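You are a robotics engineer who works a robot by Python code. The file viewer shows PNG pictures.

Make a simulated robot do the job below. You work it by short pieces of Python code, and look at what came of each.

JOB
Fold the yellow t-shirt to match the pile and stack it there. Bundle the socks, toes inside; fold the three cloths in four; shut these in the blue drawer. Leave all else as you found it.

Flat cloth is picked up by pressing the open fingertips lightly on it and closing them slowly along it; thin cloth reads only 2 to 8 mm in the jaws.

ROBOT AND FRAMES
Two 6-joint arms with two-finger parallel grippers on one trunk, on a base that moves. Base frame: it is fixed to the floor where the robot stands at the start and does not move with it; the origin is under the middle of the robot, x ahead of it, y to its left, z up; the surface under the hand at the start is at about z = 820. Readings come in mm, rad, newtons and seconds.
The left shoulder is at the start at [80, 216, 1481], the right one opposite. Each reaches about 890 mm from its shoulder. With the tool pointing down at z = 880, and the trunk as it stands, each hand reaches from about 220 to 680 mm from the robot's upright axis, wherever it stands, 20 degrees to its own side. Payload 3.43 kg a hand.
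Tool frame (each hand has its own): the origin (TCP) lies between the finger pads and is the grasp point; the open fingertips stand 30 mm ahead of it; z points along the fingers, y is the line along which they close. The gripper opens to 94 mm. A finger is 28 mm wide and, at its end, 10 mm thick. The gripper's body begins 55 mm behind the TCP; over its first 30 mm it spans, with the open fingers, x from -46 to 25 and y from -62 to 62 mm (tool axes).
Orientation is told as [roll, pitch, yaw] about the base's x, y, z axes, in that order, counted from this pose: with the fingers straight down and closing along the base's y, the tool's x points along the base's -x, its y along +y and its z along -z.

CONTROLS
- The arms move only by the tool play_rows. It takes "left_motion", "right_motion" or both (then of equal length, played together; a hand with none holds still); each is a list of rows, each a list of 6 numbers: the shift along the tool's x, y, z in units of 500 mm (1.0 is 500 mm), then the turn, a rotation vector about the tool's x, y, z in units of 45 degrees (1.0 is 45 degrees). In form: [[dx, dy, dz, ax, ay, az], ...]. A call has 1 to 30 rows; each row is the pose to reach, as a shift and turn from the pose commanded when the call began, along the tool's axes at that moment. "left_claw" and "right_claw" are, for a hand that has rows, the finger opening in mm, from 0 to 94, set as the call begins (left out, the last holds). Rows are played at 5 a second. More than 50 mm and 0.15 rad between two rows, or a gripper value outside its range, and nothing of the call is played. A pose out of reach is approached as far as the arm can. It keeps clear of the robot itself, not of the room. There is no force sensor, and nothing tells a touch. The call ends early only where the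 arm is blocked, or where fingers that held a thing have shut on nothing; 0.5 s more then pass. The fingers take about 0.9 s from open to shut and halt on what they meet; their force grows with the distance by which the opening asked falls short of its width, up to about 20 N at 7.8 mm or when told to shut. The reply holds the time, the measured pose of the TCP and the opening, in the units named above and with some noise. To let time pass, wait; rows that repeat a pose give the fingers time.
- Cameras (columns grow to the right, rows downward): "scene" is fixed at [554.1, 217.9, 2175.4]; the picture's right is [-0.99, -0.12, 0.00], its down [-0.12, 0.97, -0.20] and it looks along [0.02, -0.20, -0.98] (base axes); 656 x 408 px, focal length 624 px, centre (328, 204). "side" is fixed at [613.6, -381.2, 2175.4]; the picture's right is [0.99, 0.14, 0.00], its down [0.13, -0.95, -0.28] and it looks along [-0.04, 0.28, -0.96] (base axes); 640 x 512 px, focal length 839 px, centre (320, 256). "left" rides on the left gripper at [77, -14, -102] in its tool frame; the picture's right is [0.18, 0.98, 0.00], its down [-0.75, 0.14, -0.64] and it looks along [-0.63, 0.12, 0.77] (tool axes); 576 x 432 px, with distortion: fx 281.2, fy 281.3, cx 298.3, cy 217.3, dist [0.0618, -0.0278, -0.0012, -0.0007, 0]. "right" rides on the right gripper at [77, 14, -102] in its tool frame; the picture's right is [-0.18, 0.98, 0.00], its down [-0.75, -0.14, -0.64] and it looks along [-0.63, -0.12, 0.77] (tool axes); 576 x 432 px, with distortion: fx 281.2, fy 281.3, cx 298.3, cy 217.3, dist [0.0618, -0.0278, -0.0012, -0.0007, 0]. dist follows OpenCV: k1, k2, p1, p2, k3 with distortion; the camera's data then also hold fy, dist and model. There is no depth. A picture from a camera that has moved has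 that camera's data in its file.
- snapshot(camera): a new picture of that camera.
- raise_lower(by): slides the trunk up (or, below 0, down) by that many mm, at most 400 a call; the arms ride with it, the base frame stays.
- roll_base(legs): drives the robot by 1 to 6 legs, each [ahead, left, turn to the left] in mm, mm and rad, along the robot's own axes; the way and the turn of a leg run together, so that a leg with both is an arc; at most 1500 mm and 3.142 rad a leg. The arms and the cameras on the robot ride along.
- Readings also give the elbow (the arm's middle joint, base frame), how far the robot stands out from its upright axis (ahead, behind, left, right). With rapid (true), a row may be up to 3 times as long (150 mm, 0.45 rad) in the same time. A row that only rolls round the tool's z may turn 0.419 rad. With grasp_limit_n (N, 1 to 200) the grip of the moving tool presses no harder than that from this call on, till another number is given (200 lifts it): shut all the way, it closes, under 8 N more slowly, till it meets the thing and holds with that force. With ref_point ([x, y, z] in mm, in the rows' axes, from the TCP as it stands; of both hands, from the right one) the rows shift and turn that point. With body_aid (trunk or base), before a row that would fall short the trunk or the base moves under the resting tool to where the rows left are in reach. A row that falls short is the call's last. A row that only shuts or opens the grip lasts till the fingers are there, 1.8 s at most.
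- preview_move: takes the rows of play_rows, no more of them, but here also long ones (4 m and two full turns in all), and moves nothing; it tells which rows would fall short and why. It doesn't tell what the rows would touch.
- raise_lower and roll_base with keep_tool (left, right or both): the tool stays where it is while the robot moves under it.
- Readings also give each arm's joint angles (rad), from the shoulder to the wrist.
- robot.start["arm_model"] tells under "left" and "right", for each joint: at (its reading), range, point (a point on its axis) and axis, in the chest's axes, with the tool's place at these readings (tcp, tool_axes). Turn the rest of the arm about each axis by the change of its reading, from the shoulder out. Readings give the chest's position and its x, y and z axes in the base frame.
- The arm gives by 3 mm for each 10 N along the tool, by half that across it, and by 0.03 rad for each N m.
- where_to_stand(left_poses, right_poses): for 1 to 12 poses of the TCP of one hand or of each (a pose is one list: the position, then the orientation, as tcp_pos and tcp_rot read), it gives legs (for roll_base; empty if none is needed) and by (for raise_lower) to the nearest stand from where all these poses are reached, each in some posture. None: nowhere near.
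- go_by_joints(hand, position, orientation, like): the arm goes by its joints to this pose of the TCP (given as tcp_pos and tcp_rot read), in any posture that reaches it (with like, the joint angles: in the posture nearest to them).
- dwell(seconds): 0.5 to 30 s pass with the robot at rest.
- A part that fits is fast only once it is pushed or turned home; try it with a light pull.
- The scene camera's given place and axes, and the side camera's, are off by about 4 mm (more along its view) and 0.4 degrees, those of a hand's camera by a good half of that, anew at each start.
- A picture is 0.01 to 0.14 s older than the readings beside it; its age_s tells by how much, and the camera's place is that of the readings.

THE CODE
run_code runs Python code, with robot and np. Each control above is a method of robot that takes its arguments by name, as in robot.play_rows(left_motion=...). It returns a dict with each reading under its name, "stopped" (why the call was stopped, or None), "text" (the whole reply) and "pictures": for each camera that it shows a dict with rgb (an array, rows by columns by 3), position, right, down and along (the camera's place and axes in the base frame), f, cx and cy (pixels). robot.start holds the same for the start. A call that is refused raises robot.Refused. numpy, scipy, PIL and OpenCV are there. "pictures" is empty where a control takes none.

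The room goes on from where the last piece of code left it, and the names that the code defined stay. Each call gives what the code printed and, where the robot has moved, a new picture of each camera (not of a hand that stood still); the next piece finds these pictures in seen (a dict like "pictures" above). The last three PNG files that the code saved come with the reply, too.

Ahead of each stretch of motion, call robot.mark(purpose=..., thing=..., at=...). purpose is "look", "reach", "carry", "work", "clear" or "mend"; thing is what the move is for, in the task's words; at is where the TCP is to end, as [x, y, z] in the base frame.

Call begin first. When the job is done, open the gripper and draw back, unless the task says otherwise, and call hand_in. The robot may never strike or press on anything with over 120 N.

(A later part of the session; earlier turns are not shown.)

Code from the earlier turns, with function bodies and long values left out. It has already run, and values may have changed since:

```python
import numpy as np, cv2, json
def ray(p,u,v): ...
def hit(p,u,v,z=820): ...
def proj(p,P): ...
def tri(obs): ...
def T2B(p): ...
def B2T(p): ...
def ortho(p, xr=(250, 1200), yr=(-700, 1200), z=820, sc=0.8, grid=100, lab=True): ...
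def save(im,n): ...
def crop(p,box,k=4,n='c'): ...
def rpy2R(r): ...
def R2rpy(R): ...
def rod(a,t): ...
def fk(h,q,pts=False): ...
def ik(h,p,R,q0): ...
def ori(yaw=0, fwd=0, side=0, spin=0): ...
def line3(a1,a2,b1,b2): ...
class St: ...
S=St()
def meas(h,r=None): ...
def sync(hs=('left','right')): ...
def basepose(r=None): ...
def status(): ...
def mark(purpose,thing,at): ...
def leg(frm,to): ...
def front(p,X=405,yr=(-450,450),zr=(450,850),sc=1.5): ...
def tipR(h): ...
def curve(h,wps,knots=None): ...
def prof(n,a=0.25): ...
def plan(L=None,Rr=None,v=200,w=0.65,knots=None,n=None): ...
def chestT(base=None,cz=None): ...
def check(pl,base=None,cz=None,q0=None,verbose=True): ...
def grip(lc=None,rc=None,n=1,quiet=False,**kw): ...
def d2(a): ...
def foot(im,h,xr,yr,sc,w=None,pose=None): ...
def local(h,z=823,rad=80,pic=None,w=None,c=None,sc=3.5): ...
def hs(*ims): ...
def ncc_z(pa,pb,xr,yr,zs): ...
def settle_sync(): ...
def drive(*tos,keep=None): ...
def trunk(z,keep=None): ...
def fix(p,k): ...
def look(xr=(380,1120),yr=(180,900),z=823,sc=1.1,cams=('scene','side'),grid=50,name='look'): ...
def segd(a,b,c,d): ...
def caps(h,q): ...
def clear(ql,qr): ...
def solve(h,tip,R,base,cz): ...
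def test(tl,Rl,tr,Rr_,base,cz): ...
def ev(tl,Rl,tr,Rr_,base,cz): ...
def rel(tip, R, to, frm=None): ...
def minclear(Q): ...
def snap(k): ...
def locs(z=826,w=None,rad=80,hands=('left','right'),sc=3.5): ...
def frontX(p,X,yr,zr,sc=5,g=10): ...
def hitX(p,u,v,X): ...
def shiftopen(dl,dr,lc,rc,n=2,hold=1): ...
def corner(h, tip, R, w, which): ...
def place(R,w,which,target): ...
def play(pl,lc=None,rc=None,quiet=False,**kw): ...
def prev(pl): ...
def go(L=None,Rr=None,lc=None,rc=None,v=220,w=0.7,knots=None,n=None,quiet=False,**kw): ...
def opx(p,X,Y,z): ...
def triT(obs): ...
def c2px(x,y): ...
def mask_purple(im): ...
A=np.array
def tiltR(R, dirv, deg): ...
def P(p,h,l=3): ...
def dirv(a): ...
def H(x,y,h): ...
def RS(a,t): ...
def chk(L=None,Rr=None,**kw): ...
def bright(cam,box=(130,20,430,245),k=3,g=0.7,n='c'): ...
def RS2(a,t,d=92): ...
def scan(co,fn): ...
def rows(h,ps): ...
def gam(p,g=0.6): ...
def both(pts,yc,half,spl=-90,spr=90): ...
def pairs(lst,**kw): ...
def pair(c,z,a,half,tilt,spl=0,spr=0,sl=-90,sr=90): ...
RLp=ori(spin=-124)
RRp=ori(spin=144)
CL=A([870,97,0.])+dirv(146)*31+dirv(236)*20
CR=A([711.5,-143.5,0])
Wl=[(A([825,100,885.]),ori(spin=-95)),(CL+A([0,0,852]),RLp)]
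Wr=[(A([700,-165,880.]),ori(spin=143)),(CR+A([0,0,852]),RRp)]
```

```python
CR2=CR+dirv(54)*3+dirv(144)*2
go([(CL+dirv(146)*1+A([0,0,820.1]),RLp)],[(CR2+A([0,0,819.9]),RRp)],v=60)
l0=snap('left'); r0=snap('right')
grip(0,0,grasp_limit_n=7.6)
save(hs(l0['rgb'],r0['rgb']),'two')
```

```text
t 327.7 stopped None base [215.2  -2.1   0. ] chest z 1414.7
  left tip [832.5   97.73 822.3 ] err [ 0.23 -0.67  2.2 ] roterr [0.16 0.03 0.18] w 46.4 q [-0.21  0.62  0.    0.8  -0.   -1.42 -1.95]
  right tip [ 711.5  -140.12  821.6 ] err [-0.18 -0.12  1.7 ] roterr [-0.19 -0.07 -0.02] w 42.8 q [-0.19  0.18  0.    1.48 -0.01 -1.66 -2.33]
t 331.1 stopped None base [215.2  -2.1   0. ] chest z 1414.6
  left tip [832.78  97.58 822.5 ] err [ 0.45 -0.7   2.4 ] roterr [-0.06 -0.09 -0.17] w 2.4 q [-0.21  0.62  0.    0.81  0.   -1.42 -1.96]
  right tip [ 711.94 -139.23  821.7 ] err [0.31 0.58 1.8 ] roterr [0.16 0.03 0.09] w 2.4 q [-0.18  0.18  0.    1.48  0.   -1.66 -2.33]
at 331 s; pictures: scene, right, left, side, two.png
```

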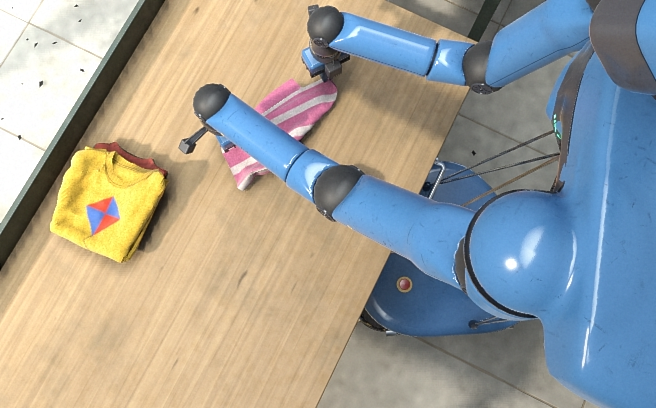

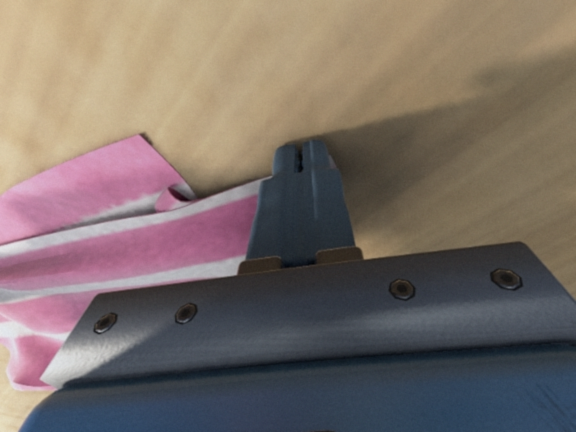

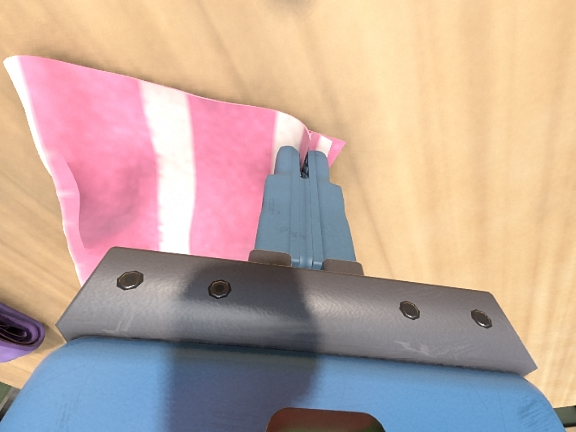

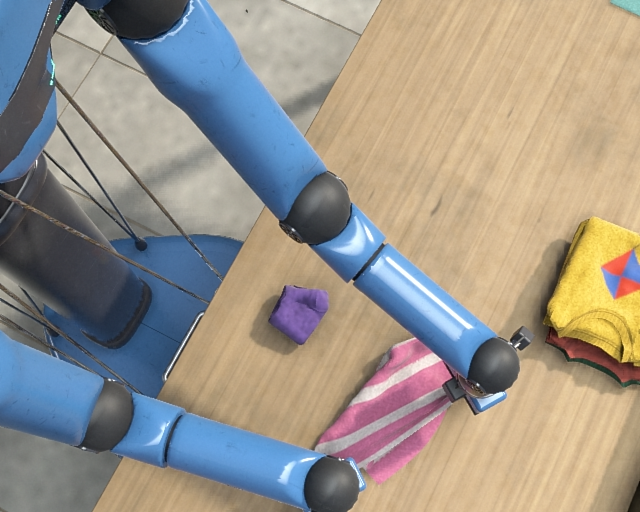

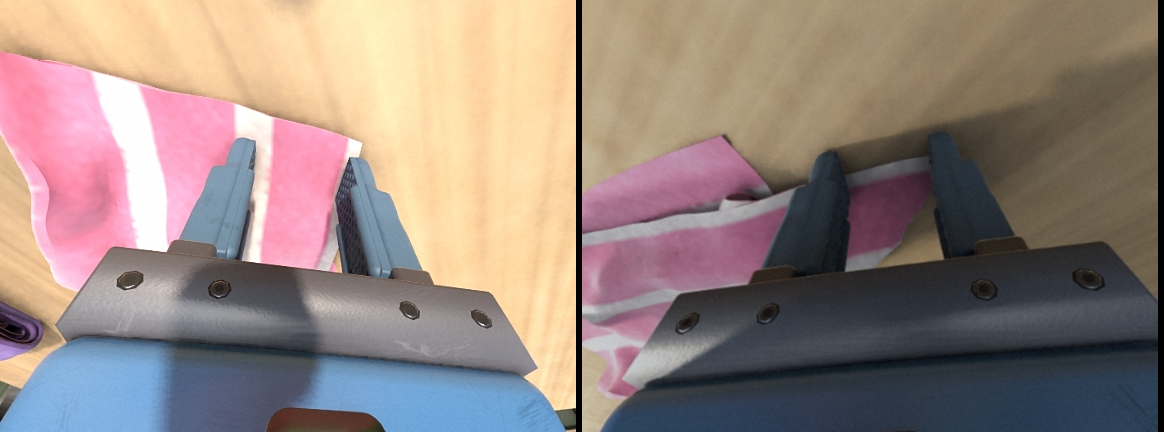

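```python
Wl=[(A([830,92,870.]),ori(spin=-124,fwd=2)),(A([830,70,1000.]),ori(spin=-110,fwd=16)),(A([860,10,1150.]),ori(spin=-90,fwd=34))]
Wr=[(A([714,-137,870.]),ori(spin=144,fwd=3)),(A([760,-175,1000.]),ori(spin=150,fwd=19)),(A([860,-247,1150.]),ori(spin=155,fwd=34))]
pl=plan(Wl,Wr,v=170)
print([round(float(np.linalg.norm((a_[0]+30*a_[1][:,2])-(b_[0]+30*b_[1][:,2])))) for a_,b_ in zip(pl['left'],pl['right'])])
if chk(Wl,Wr,v=170):
    mark('mend','pink cloth (spread it)',(845,10,1175))
    go(Wl,Wr,lc=0,rc=0,v=160,grasp_limit_n=200)
```

```text
[265, 260, 256, 254, 254, 256, 257, 257, 257, 257, 257, 257, 257, 257]
left n 14 maxerr 0.0 bad [] 
   qmin [-0.44  0.46  0.    0.85 -0.25 -1.85 -1.95] qmax [-0.21  0.61  0.    1.79 -0.   -1.45 -1.27] maxstep 0.15
right n 14 maxerr 0.0 bad [] 
   qmin [-0.2   0.16  0.    1.51 -0.04 -1.91 -2.75] qmax [ 0.07  0.51  0.    2.03  0.04 -1.68 -2.32] maxstep 0.10
True (3, (np.float64(127.4669284944938), 'hand', 'body'))
t 334.7 stopped None base [215.2  -2.1   0. ] chest z 1414.5
  left tip [ 860.94    9.14 1150.46] err [ 0.9  -0.89  0.43] roterr [ 0.   -0.09  0.09] w 2.4 q [-0.44  0.6   0.    1.8  -0.25 -1.84 -1.26]
  right tip [ 860.06 -247.27 1151.1 ] err [ 0.09 -0.27  1.13] roterr [ 0.13  0.09 -0.21] w 2.4 q [ 0.07  0.51  0.    1.97  0.04 -1.9  -2.75]
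at 335 s; pictures: scene, right, left, side
```

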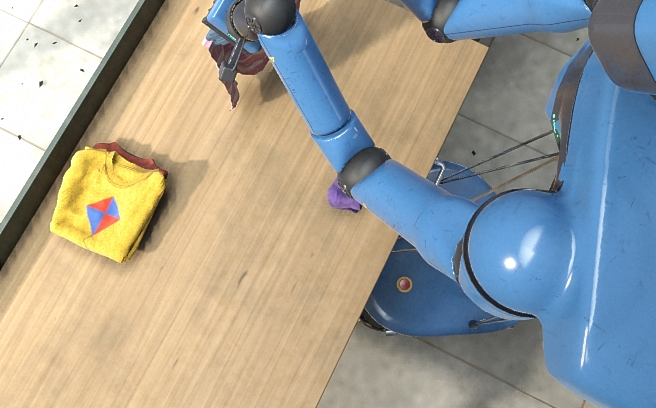

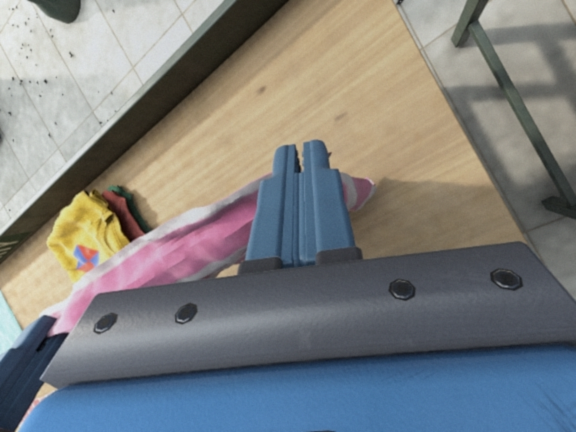

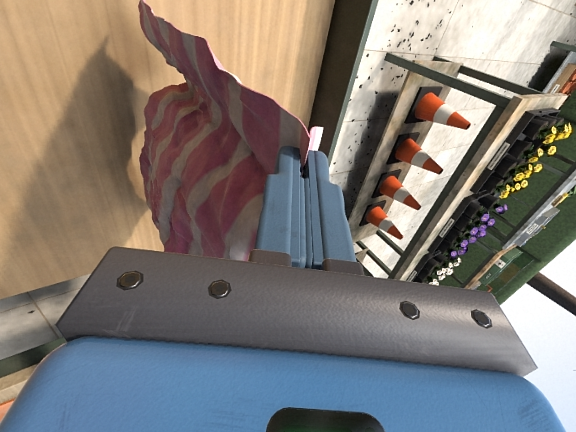

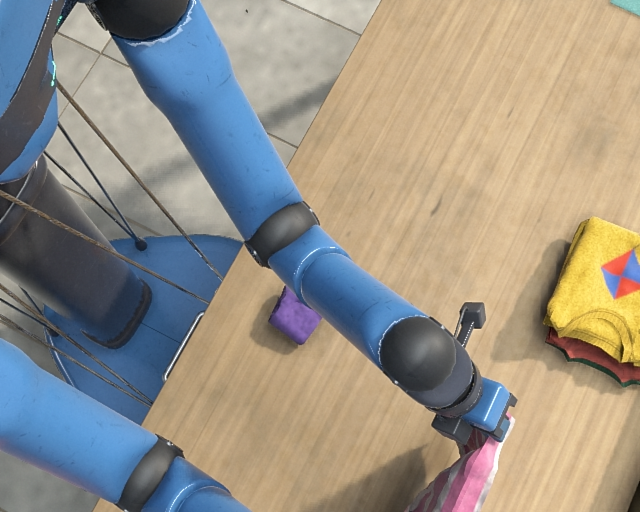

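```python
yl,yr=-8,-261
Wl=[(A([880,0,1125.]),ori(spin=-90,fwd=33)),(A([852,yl,1076.]),ori(spin=-90,fwd=30)),(A([714,yl,948.]),ori(spin=-90,fwd=18)),(A([618,yl,868.]),ori(spin=-90,fwd=14)),(A([592,yl,838.]),ori(spin=-90,fwd=14))]
Wr=[(A([880,-254,1158.]),ori(spin=155,fwd=34)),(A([846,yr,1112.]),ori(spin=153,fwd=34)),(A([690,yr,968.]),ori(spin=148,fwd=32)),(A([582,yr,875.]),ori(spin=142,fwd=30)),(A([552,yr,843.]),ori(spin=140,fwd=28))]
if chk(Wl,Wr,v=150):
    mark('mend','pink cloth (spread it)',(585,-8,868))
    go(Wl,Wr,v=150)
    look((450,950),(-400,120),z=822,sc=1.3,grid=50,name='a')
```

```text
left n 21 maxerr 0.0 bad [] 
   qmin [-0.75 -0.08  0.    1.66 -0.25 -1.82 -1.26] qmax [-0.44  0.62  0.    1.85 -0.16 -1.55 -0.84] maxstep 0.05
right n 21 maxerr 0.0 bad [] 
   qmin [ 0.07 -0.57  0.    1.89  0.04 -1.88 -2.77] qmax [ 0.29  0.57  0.    2.23  0.15 -1.1  -2.72] maxstep 0.08
True (5, (np.float64(126.54725222717701), 'hand', 'body'))
right hand would fall short: row 21 (row 21: the arm would meet the robot's body; short by 8.0 mm and 0.017 rad; the last pose is in reach with the trunk moved by 50.0 mm; with body_aid the robot looks for a place from which the rows are in reach)
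left n 21 maxerr 0.0 bad [] 
   qmin [-0.75 -0.08  0.    1.66 -0.25 -1.82 -1.26] qmax [-0.44  0.62  0.    1.85 -0.16 -1.55 -0.84] maxstep 0.05
right n 21 maxerr 0.0 bad [] 
   qmin [ 0.07 -0.57  0.    1.89  0.04 -1.88 -2.77] qmax [ 0.29  0.57  0.    2.23  0.15 -1.1  -2.72] maxstep 0.08
Traceback (most recent call last):
  File "code156", line 7, in <module>
    go(Wl,Wr,v=150)
    ~~^^^^^^^^^^^^^
  File "code57", line 25, in go
    check(pl); raise Exception('not reachable')
               ^^^^^^^^^^^^^^^^^^^^^^^^^^^^^^^^
Exception: not reachable
at 335 s; pictures: scene, side
```

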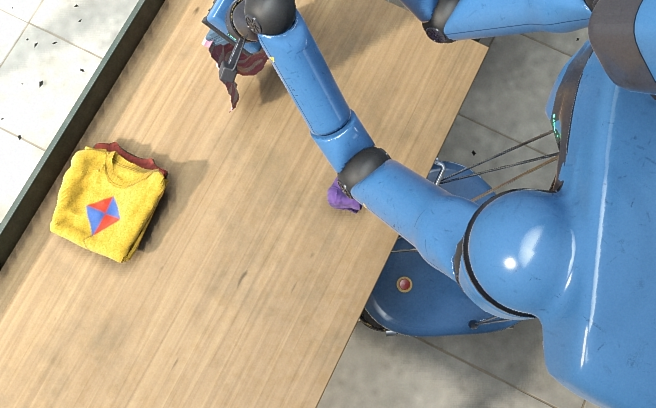

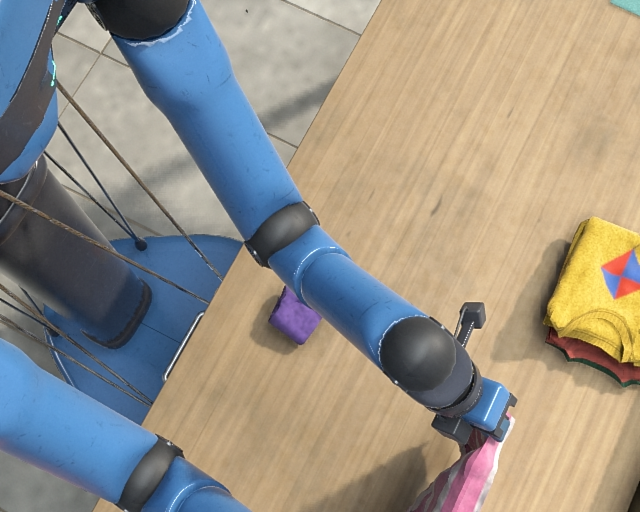

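```python
Wr=[(A([880,-254,1158.]),ori(spin=155,fwd=34)),(A([846,yr,1112.]),ori(spin=153,fwd=33)),(A([690,yr,968.]),ori(spin=148,fwd=25)),(A([584,yr,875.]),ori(spin=142,fwd=18)),(A([556,yr,843.]),ori(spin=140,fwd=14))]
if chk(Wl,Wr,v=150):
    mark('mend','pink cloth (spread it)',(585,-8,868))
    go(Wl,Wr,v=150)
    look((450,950),(-400,120),z=822,sc=1.3,grid=50,name='a')
```

```text
left n 21 maxerr 0.0 bad [] 
   qmin [-0.75 -0.08  0.    1.66 -0.25 -1.82 -1.26] qmax [-0.44  0.62  0.    1.85 -0.16 -1.55 -0.84] maxstep 0.05
right n 21 maxerr 0.0 bad [] 
   qmin [ 0.07 -0.41  0.    1.89  0.04 -1.88 -2.76] qmax [ 0.21  0.57  0.    2.2   0.06 -1.46 -2.65] maxstep 0.07
True (5, (np.float64(126.46667951358583), 'hand', 'body'))
t 340.6 stopped None base [215.2  -2.1   0. ] chest z 1414.5
  left tip [592.23  -8.53 838.12] err [ 0.13 -0.47  0.09] roterr [-0.17 -0.21  0.21] w 2.4 q [-0.75 -0.09  0.    1.82 -0.17 -1.55 -0.83]
  right tip [ 555.43 -260.8   843.31] err [-0.64  0.2   0.29] roterr [ 0.03 -0.15 -0.13] w 2.4 q [ 0.21 -0.42  0.    2.12  0.05 -1.45 -2.65]
at 341 s; pictures: scene, right, left, side, a.png
```

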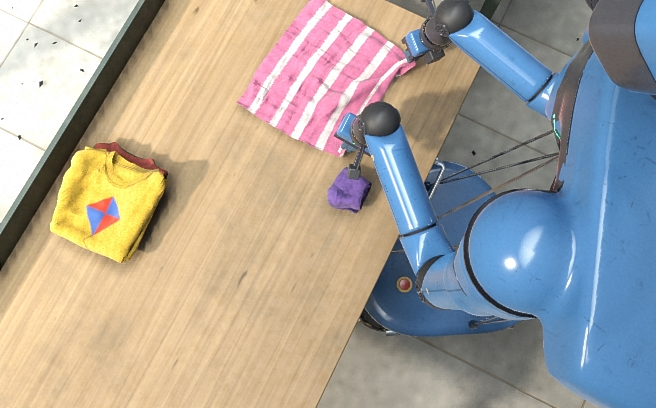

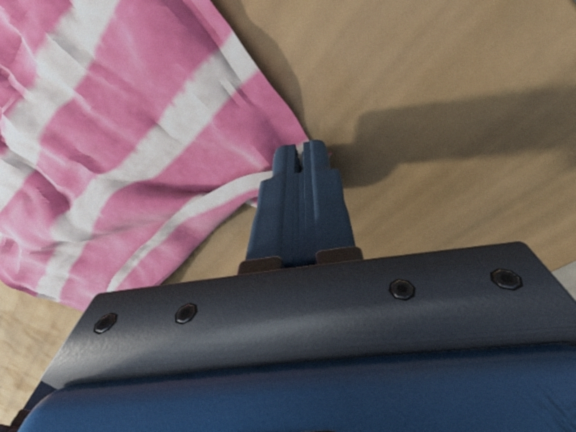

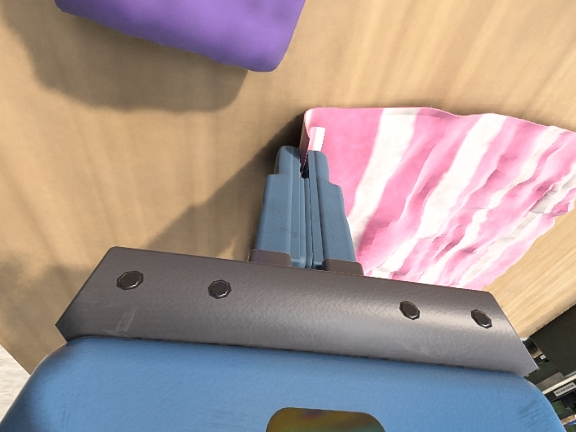

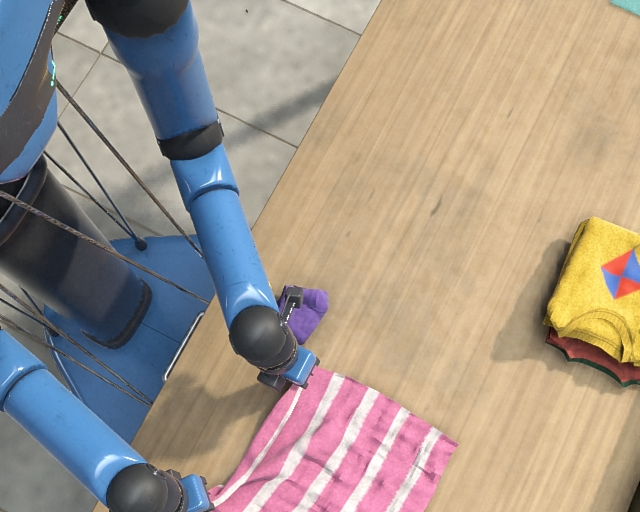

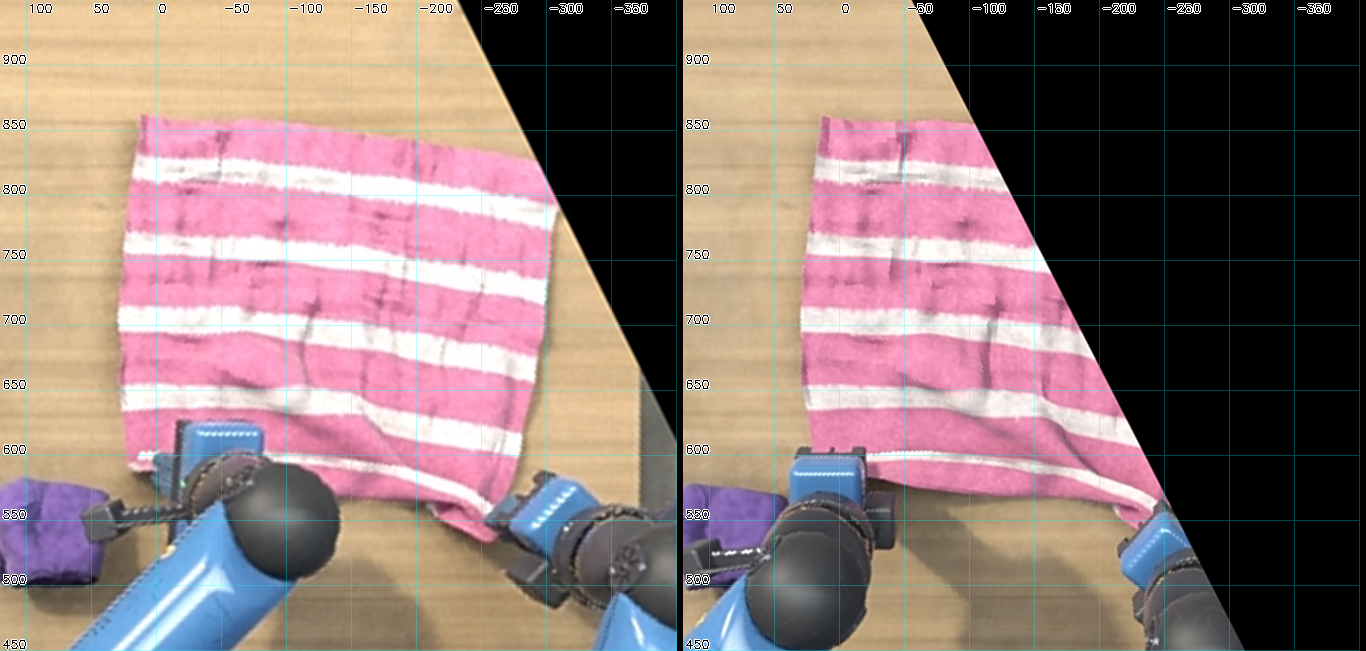

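```python
mark('clear','pink cloth',(575,-8,900))
grip(34,34)
RLm=ori(spin=-93); RRm=ori(spin=81)
Wl=[(A([578,yl,866.]),ori(spin=-90,fwd=11)),(A([630,0,892.]),ori(spin=-91,fwd=5)),(A([708,8,872.]),RLm)]
Wr=[(A([546,yr,870.]),ori(spin=140,fwd=11)),(A([600,-266,895.]),ori(spin=112,fwd=6)),(A([672,-271,872.]),RRm)]
if chk(Wl,Wr,v=160):
    mark('reach','pink cloth (middle line)',(708,8,902))
    go(Wl,Wr,v=160)
    look((480,930),(-380,120),z=822,sc=1.5,grid=50,name='a')
    locs(z=822,rad=190,sc=1.7,w=46)
```

```text
t 341.7 stopped None base [215.2  -2.1   0. ] chest z 1414.5
  left tip [592.49  -8.65 837.92] err [ 0.38 -0.59 -0.11] roterr [-0.17 -0.21  0.21] w 34.4 q [-0.75 -0.09  0.    1.82 -0.17 -1.55 -0.83]
  right tip [ 555.69 -260.93  843.11] err [-0.39  0.08  0.09] roterr [ 0.03 -0.15 -0.13] w 34.4 q [ 0.21 -0.42  0.    2.12  0.05 -1.45 -2.65]
left n 11 maxerr 0.0 bad [] 
   qmin [-0.75 -0.09  0.    1.47 -0.16 -1.84 -1.16] qmax [-0.46  0.3   0.    1.91  0.   -1.59 -0.84] maxstep 0.08
right n 11 maxerr 0.0 bad [] 
   qmin [ 0.14 -0.41  0.    1.77 -0.   -1.87 -2.65] qmax [ 0.21  0.08  0.    2.2   0.05 -1.52 -1.55] maxstep 0.13
True (0, (np.float64(130.35882791330909), 'hand', 'body'))
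t 344.2 stopped None base [215.2  -2.1   0. ] chest z 1414.5
  left tip [708.5    7.85 872.4 ] err [ 0.5  -0.09  0.4 ] roterr [-0.11  0.01  0.11] w 34.4 q [-0.46  0.3   0.    1.48  0.   -1.78 -1.16]
  right tip [ 672.42 -270.52  872.5 ] err [0.51 0.47 0.5 ] roterr [0.03 0.17 0.01] w 34.4 q [ 0.14  0.07  0.    1.77  0.   -1.85 -1.55]
at 344 s; pictures: scene, right, left, side, a.png, loc.png
```

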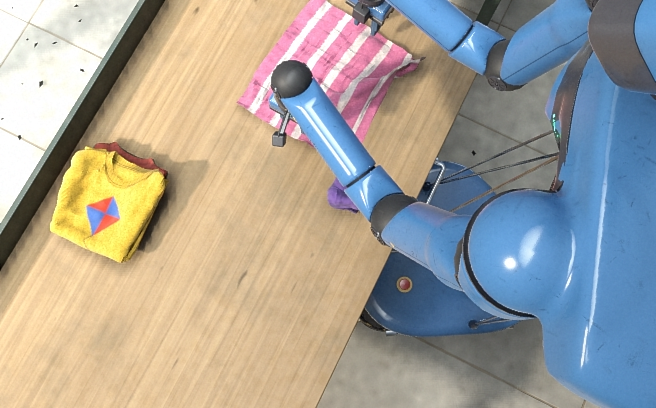

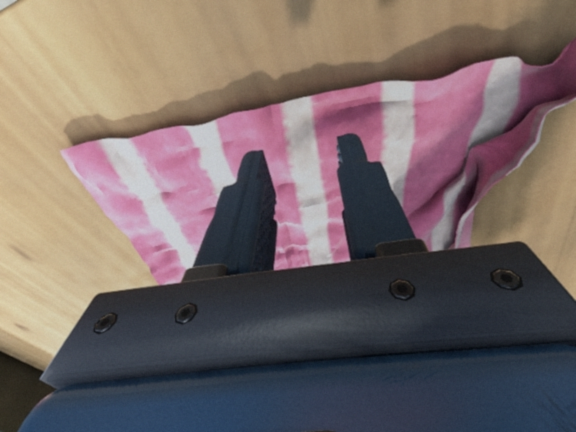

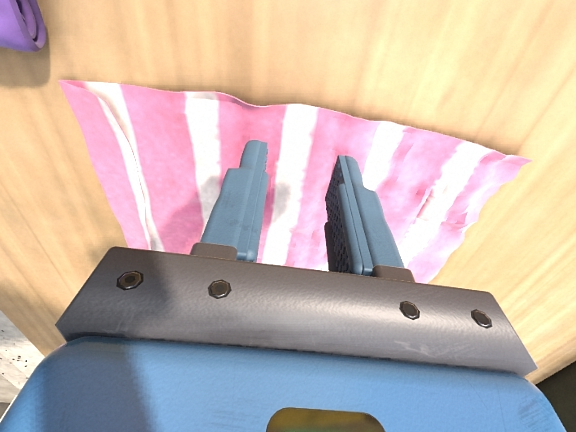

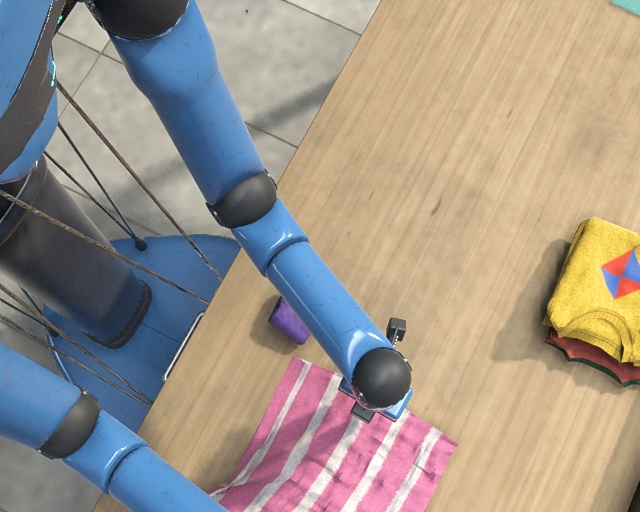

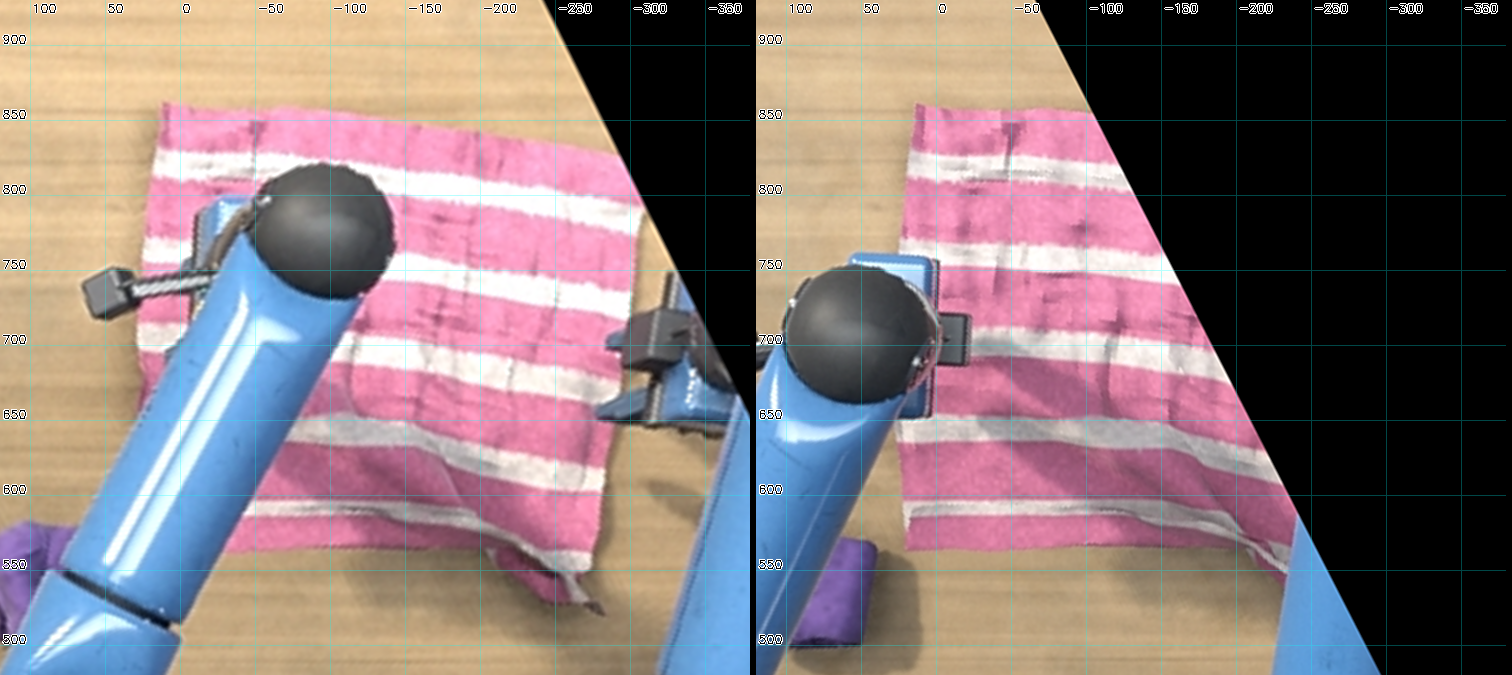

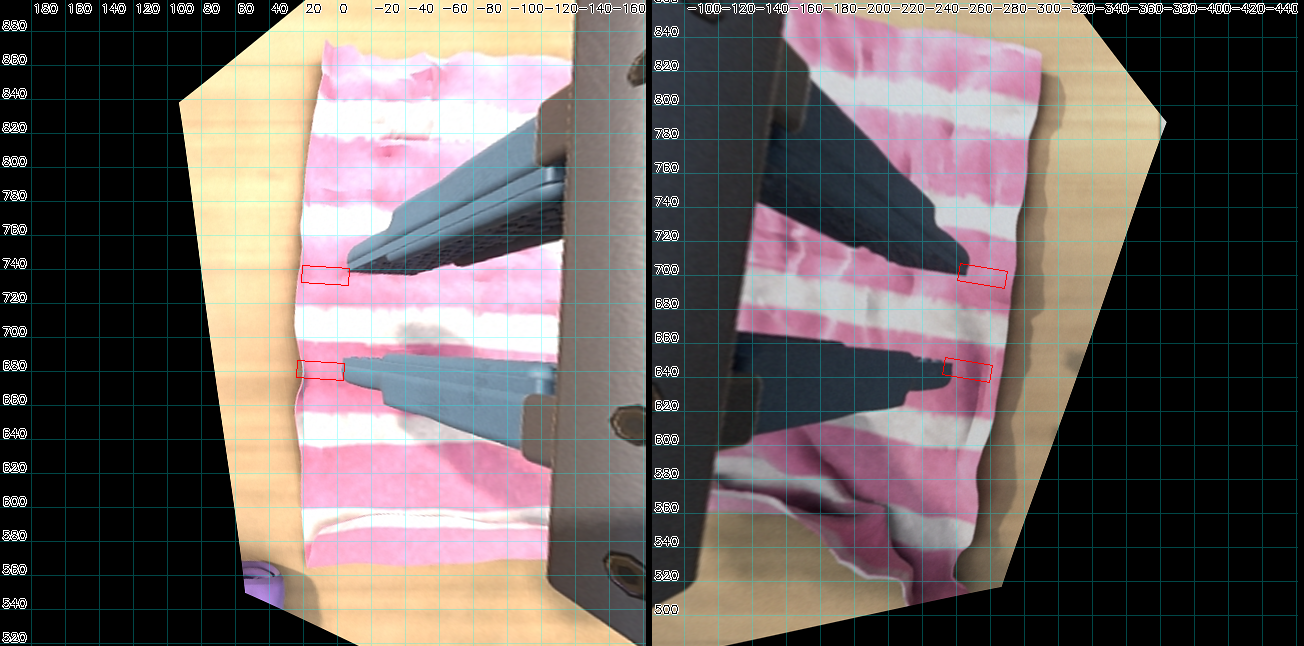

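```python
ML=A([705,5,820.1]); MR=A([668.5,-271,820.1])
go([(ML+A([0,0,22]),RLm),(ML,RLm)],[(MR+A([0,0,22]),RRm),(MR,RRm)],lc=46,rc=46,v=80)
grip(0,0,grasp_limit_n=7.6)
print(S.r['left_grip_width'],S.r['right_grip_width'])
if max(S.r['left_grip_width'],S.r['right_grip_width'])<5 and min(S.r['left_grip_width'],S.r['right_grip_width'])>0.8:
    hf=139.5
    up=[((686.7,-133),860,-7.5,hf-0.5,2),((692,-133),940,-6,hf,10,3),((730,-110),995,8,hf,17,7),((835,-5),1005,42,hf,22,11)]
    Wl,Wr=pairs(up)
    if chk(Wl,Wr,v=150):
        mark('work','pink cloth (first fold)',Wl[-1][0]+A([0,0,30]))
        go(Wl,Wr,lc=0,rc=0,v=140,grasp_limit_n=200)
```

```text
t 345.4 stopped None base [215.2  -2.1   0. ] chest z 1414.7
  left tip [705.35   4.48 821.9 ] err [ 0.23 -0.46  1.8 ] roterr [-0.13 -0.22  0.12] w 46.4 q [-0.47  0.29  0.    1.33  0.   -1.62 -1.15]
  right tip [ 668.47 -271.1   821.4 ] err [-0.03 -0.1   1.3 ] roterr [0.   0.   0.01] w 46.4 q [ 0.14  0.05  0.    1.64  0.   -1.69 -1.56]
t 349.1 stopped None base [215.2  -2.1   0. ] chest z 1414.6
  left tip [705.32   4.32 822.  ] err [ 0.17 -0.58  1.9 ] roterr [-0.19 -0.28  0.12] w 2.0 q [-0.47  0.29  0.    1.33  0.   -1.62 -1.15]
  right tip [ 668.21 -270.26  821.3 ] err [-0.36  0.85  1.2 ] roterr [-0.2  -0.14  0.01] w 2.4 q [ 0.14  0.05  0.    1.64 -0.   -1.69 -1.55]
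2.0 2.4
left n 20 maxerr 0.0 bad [] 
   qmin [-0.48  0.17  0.    1.34 -0.26 -1.88 -1.22] qmax [-0.38  0.29  0.    2.04 -0.   -1.63 -0.61] maxstep 0.08
right n 20 maxerr 0.0 bad [] 
   qmin [-0.09  0.03  0.    1.21  0.   -1.93 -2.18] qmax [ 0.15  0.68  0.    2.06  0.23 -1.58 -1.56] maxstep 0.10
True (19, (np.float64(168.33956226072394), 'wrist', 'fore'))
t 354.0 stopped None base [215.2  -2.1   0. ] chest z 1414.5
  left tip [ 742.13   97.97 1004.46] err [ 0.55 -0.67 -0.5 ] roterr [-0.13  0.15  0.15] w 2.0 q [-0.38  0.17  0.    2.02 -0.26 -1.83 -0.6 ]
  right tip [ 928.36 -108.78 1005.94] err [-0.15 -0.13  0.88] roterr [ 0.11 -0.29 -0.23] w 2.4 q [-0.09  0.67  0.    1.24  0.23 -1.59 -2.17]
at 354 s; pictures: scene, right, left, side
```

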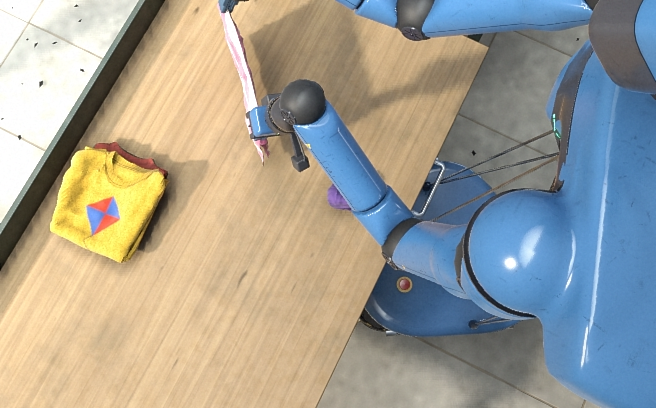

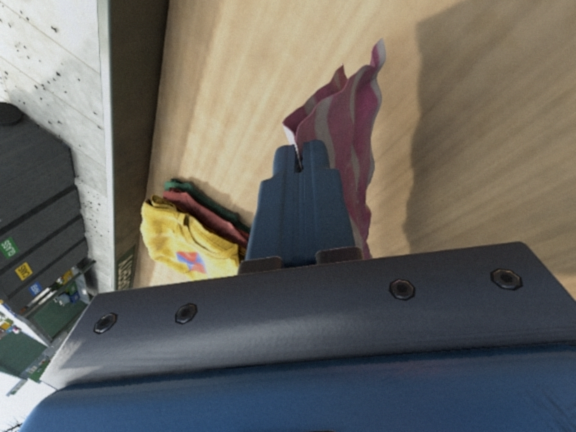

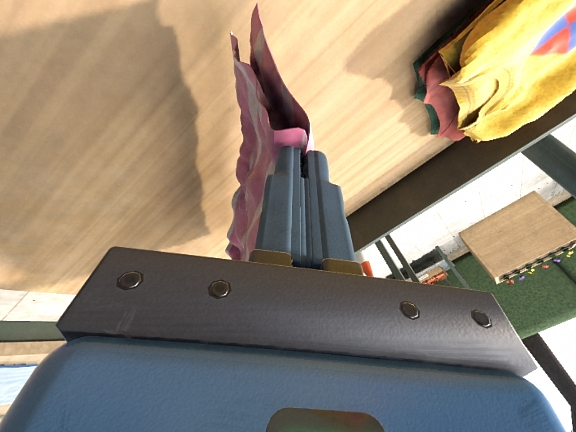

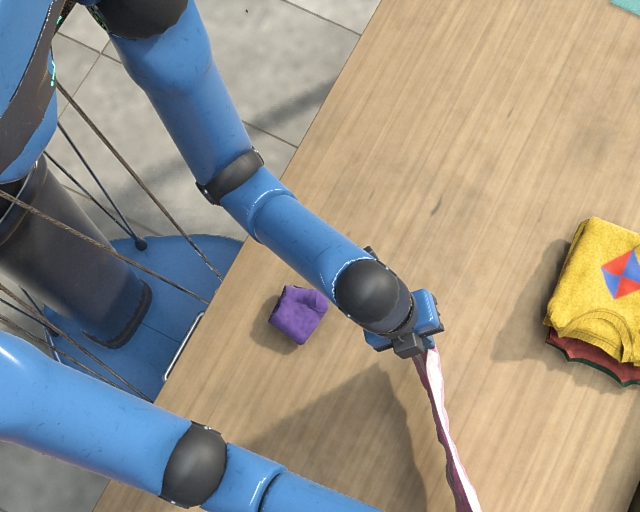

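```python
dn=[((818,-20),975,42,hf,22,10),((745,-86),887,42,hf,25,7),((702,-125),833,42,hf,27,6)]
Wl,Wr=pairs(dn)
if chk(Wl,Wr,v=130):
    mark('work','pink cloth (first fold)',Wl[-1][0]+A([0,0,27]))
    go(Wl,Wr,v=130)
    look((560,980),(-300,140),z=823,sc=1.7,grid=50,name='a')
```

```text
left n 12 maxerr 0.0 bad [] 
   qmin [-0.92  0.    0.    1.64 -0.48 -1.82 -0.59] qmax [-0.39  0.16  0.    2.01 -0.26 -1.58  0.04] maxstep 0.07
right n 12 maxerr 0.0 bad [] 
   qmin [-0.08  0.21  0.    1.22  0.23 -1.57 -2.54] qmax [ 0.19  0.67  0.    1.42  0.38 -1.33 -2.18] maxstep 0.06
True (11, (np.float64(87.92879863923775), 'wrist', 'up'))
t 357.5 stopped None base [215.2  -2.1   0. ] chest z 1414.6
  left tip [608.34 -22.04 833.19] err [-0.31 -0.6   0.22] roterr [-0.21  0.01 -0.05] w 2.0 q [-0.93  0.01  0.    1.64 -0.47 -1.58  0.04]
  right tip [ 794.97 -228.85  833.67] err [-0.36 -0.18  0.67] roterr [ 0.08  0.09 -0.17] w 2.4 q [ 0.2   0.2   0.    1.42  0.38 -1.33 -2.53]
at 358 s; pictures: scene, right, left, side, a.png
```

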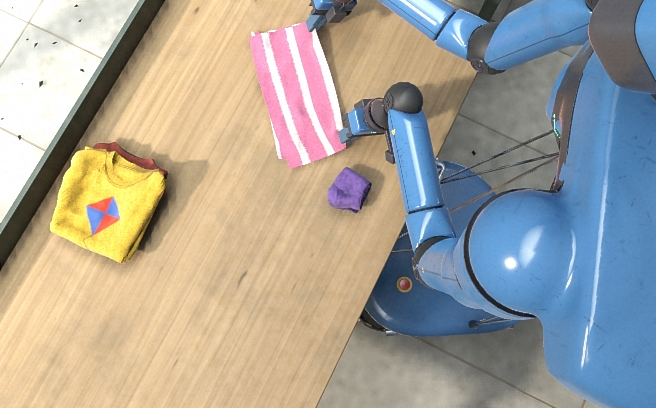

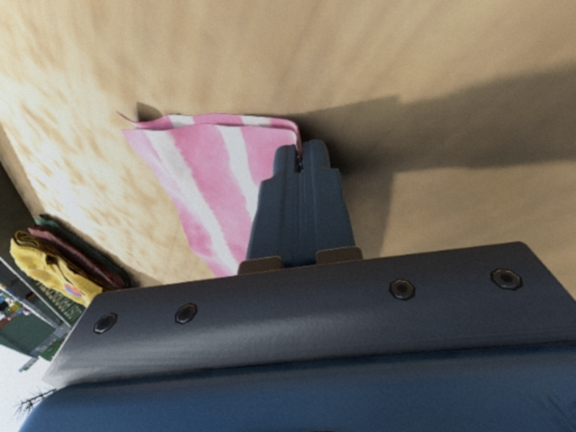

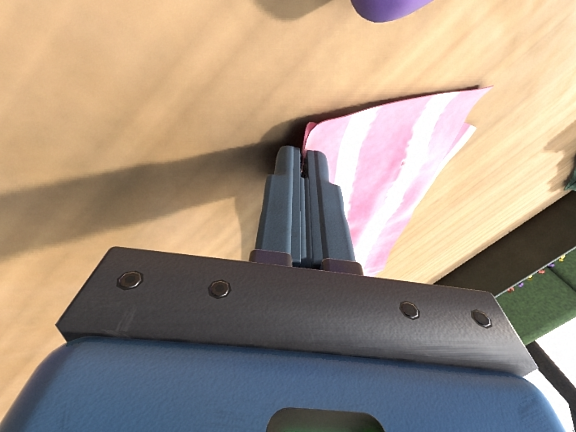

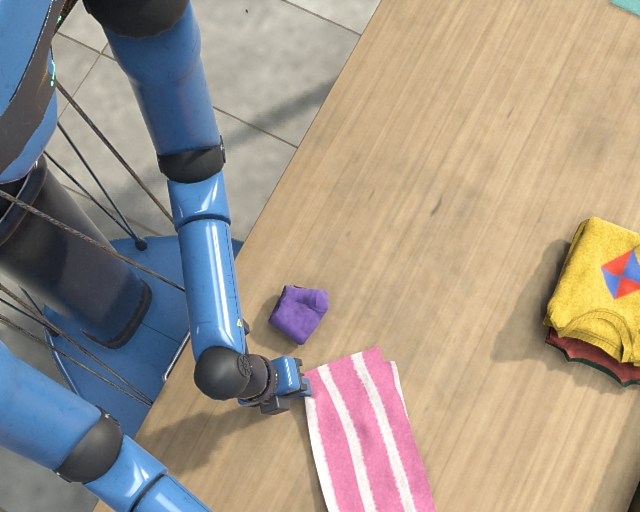

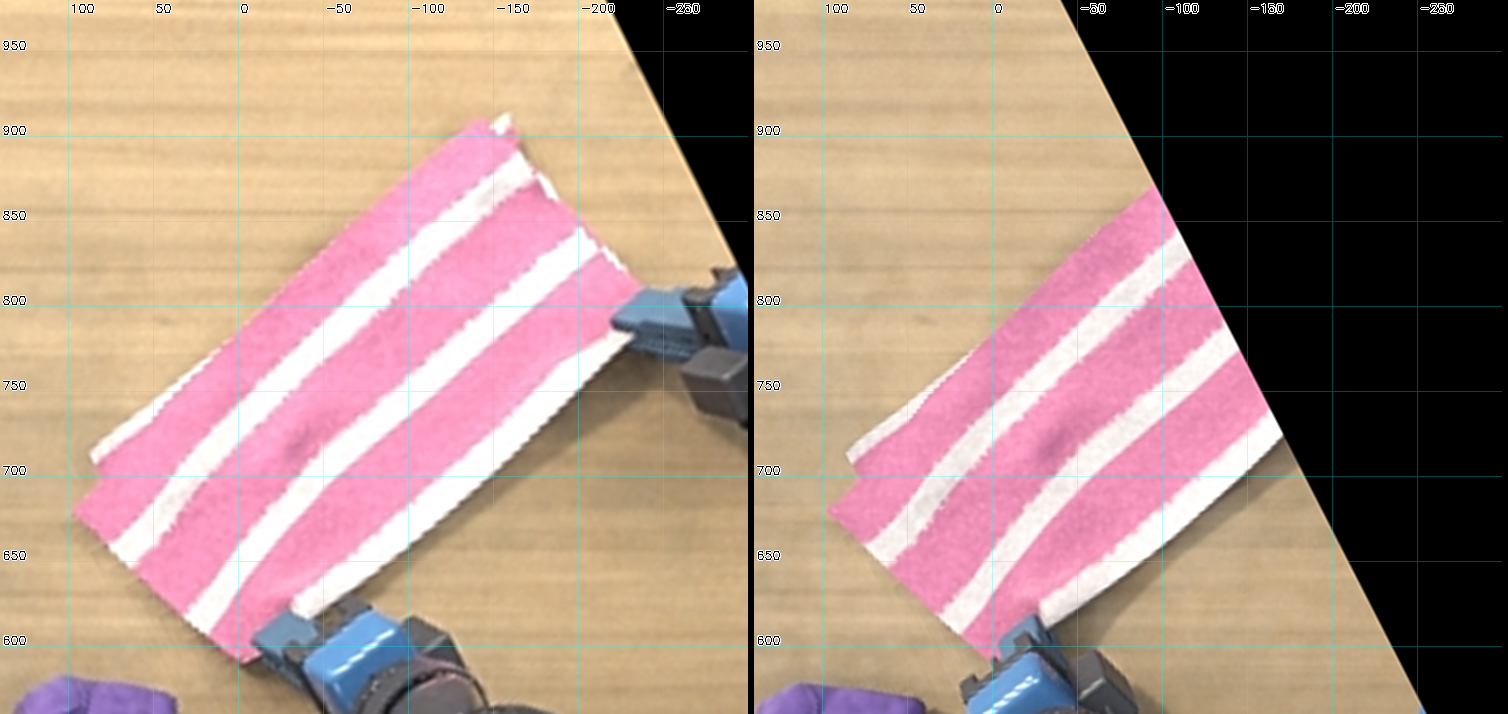

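```python
mark('clear','pink cloth',(600,-35,900))
Wl,Wr=pairs([((701,-126),834,42,hf,27,6)])
play(plan(Wl,Wr,n=1),lc=24,rc=24)
Wl,Wr=pairs([((689,-137),862,42,hf,22,5)])
(tl2,Rl2),(tr2,Rr2)=pair((752,-76),868,-47,66,0,0,8)
Wl+=[(A([690,-10,890.]),ori(spin=-90,fwd=10)),(tl2,Rl2)]
Wr+=[(A([735,-200,890.]),ori(spin=88,fwd=14)),(tr2,Rr2)]
if chk(Wl,Wr,v=170):
    mark('reach','pink cloth (middle of the half)',tl2+A([0,0,30]))
    go(Wl,Wr,v=170)
    locs(z=824,rad=190,sc=1.7,w=60)
    look((560,980),(-300,140),z=823,sc=1.7,grid=50,name='a')
```

```text
t 358.3 stopped None base [215.2  -2.1   0. ] chest z 1414.5
  left tip [607.95 -22.42 834.09] err [0.28 0.05 0.12] roterr [-0.21  0.01 -0.17] w 24.0 q [-0.93  0.01  0.    1.65 -0.47 -1.58  0.04]
  right tip [ 794.29 -229.1   834.45] err [-0.02  0.58  0.47] roterr [ 0.04  0.13 -0.17] w 24.0 q [ 0.2   0.2   0.    1.42  0.38 -1.34 -2.53]
left n 16 maxerr 0.0 bad [] 
   qmin [-0.93  0.02  0.    0.92 -0.45 -1.71 -1.94] qmax [-0.45  0.63  0.    1.8   0.   -1.56  0.03] maxstep 0.19
right n 16 maxerr 0.0 bad [] 
   qmin [-0.19  0.09  0.    1.45 -0.01 -1.72 -2.52] qmax [ 0.2   0.21  0.    1.79  0.36 -1.38 -0.55] maxstep 0.17
True (14, (np.float64(53.78498379247684), 'body', 'body'))
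t 361.9 stopped None base [215.2  -2.1   0. ] chest z 1414.6
  left tip [800.39 -31.3  867.9 ] err [ 0.13 -0.22 -0.1 ] roterr [-0.16  0.01 -0.17] w 24.0 q [-0.45  0.62  0.    0.94  0.   -1.56 -1.94]
  right tip [ 703.82 -120.92  868.99] err [0.14 0.03 0.99] roterr [ 0.14  0.1  -0.18] w 24.0 q [-0.19  0.1   0.    1.72  0.08 -1.71 -0.54]
at 362 s; pictures: scene, right, left, side, loc.png, a.png
```

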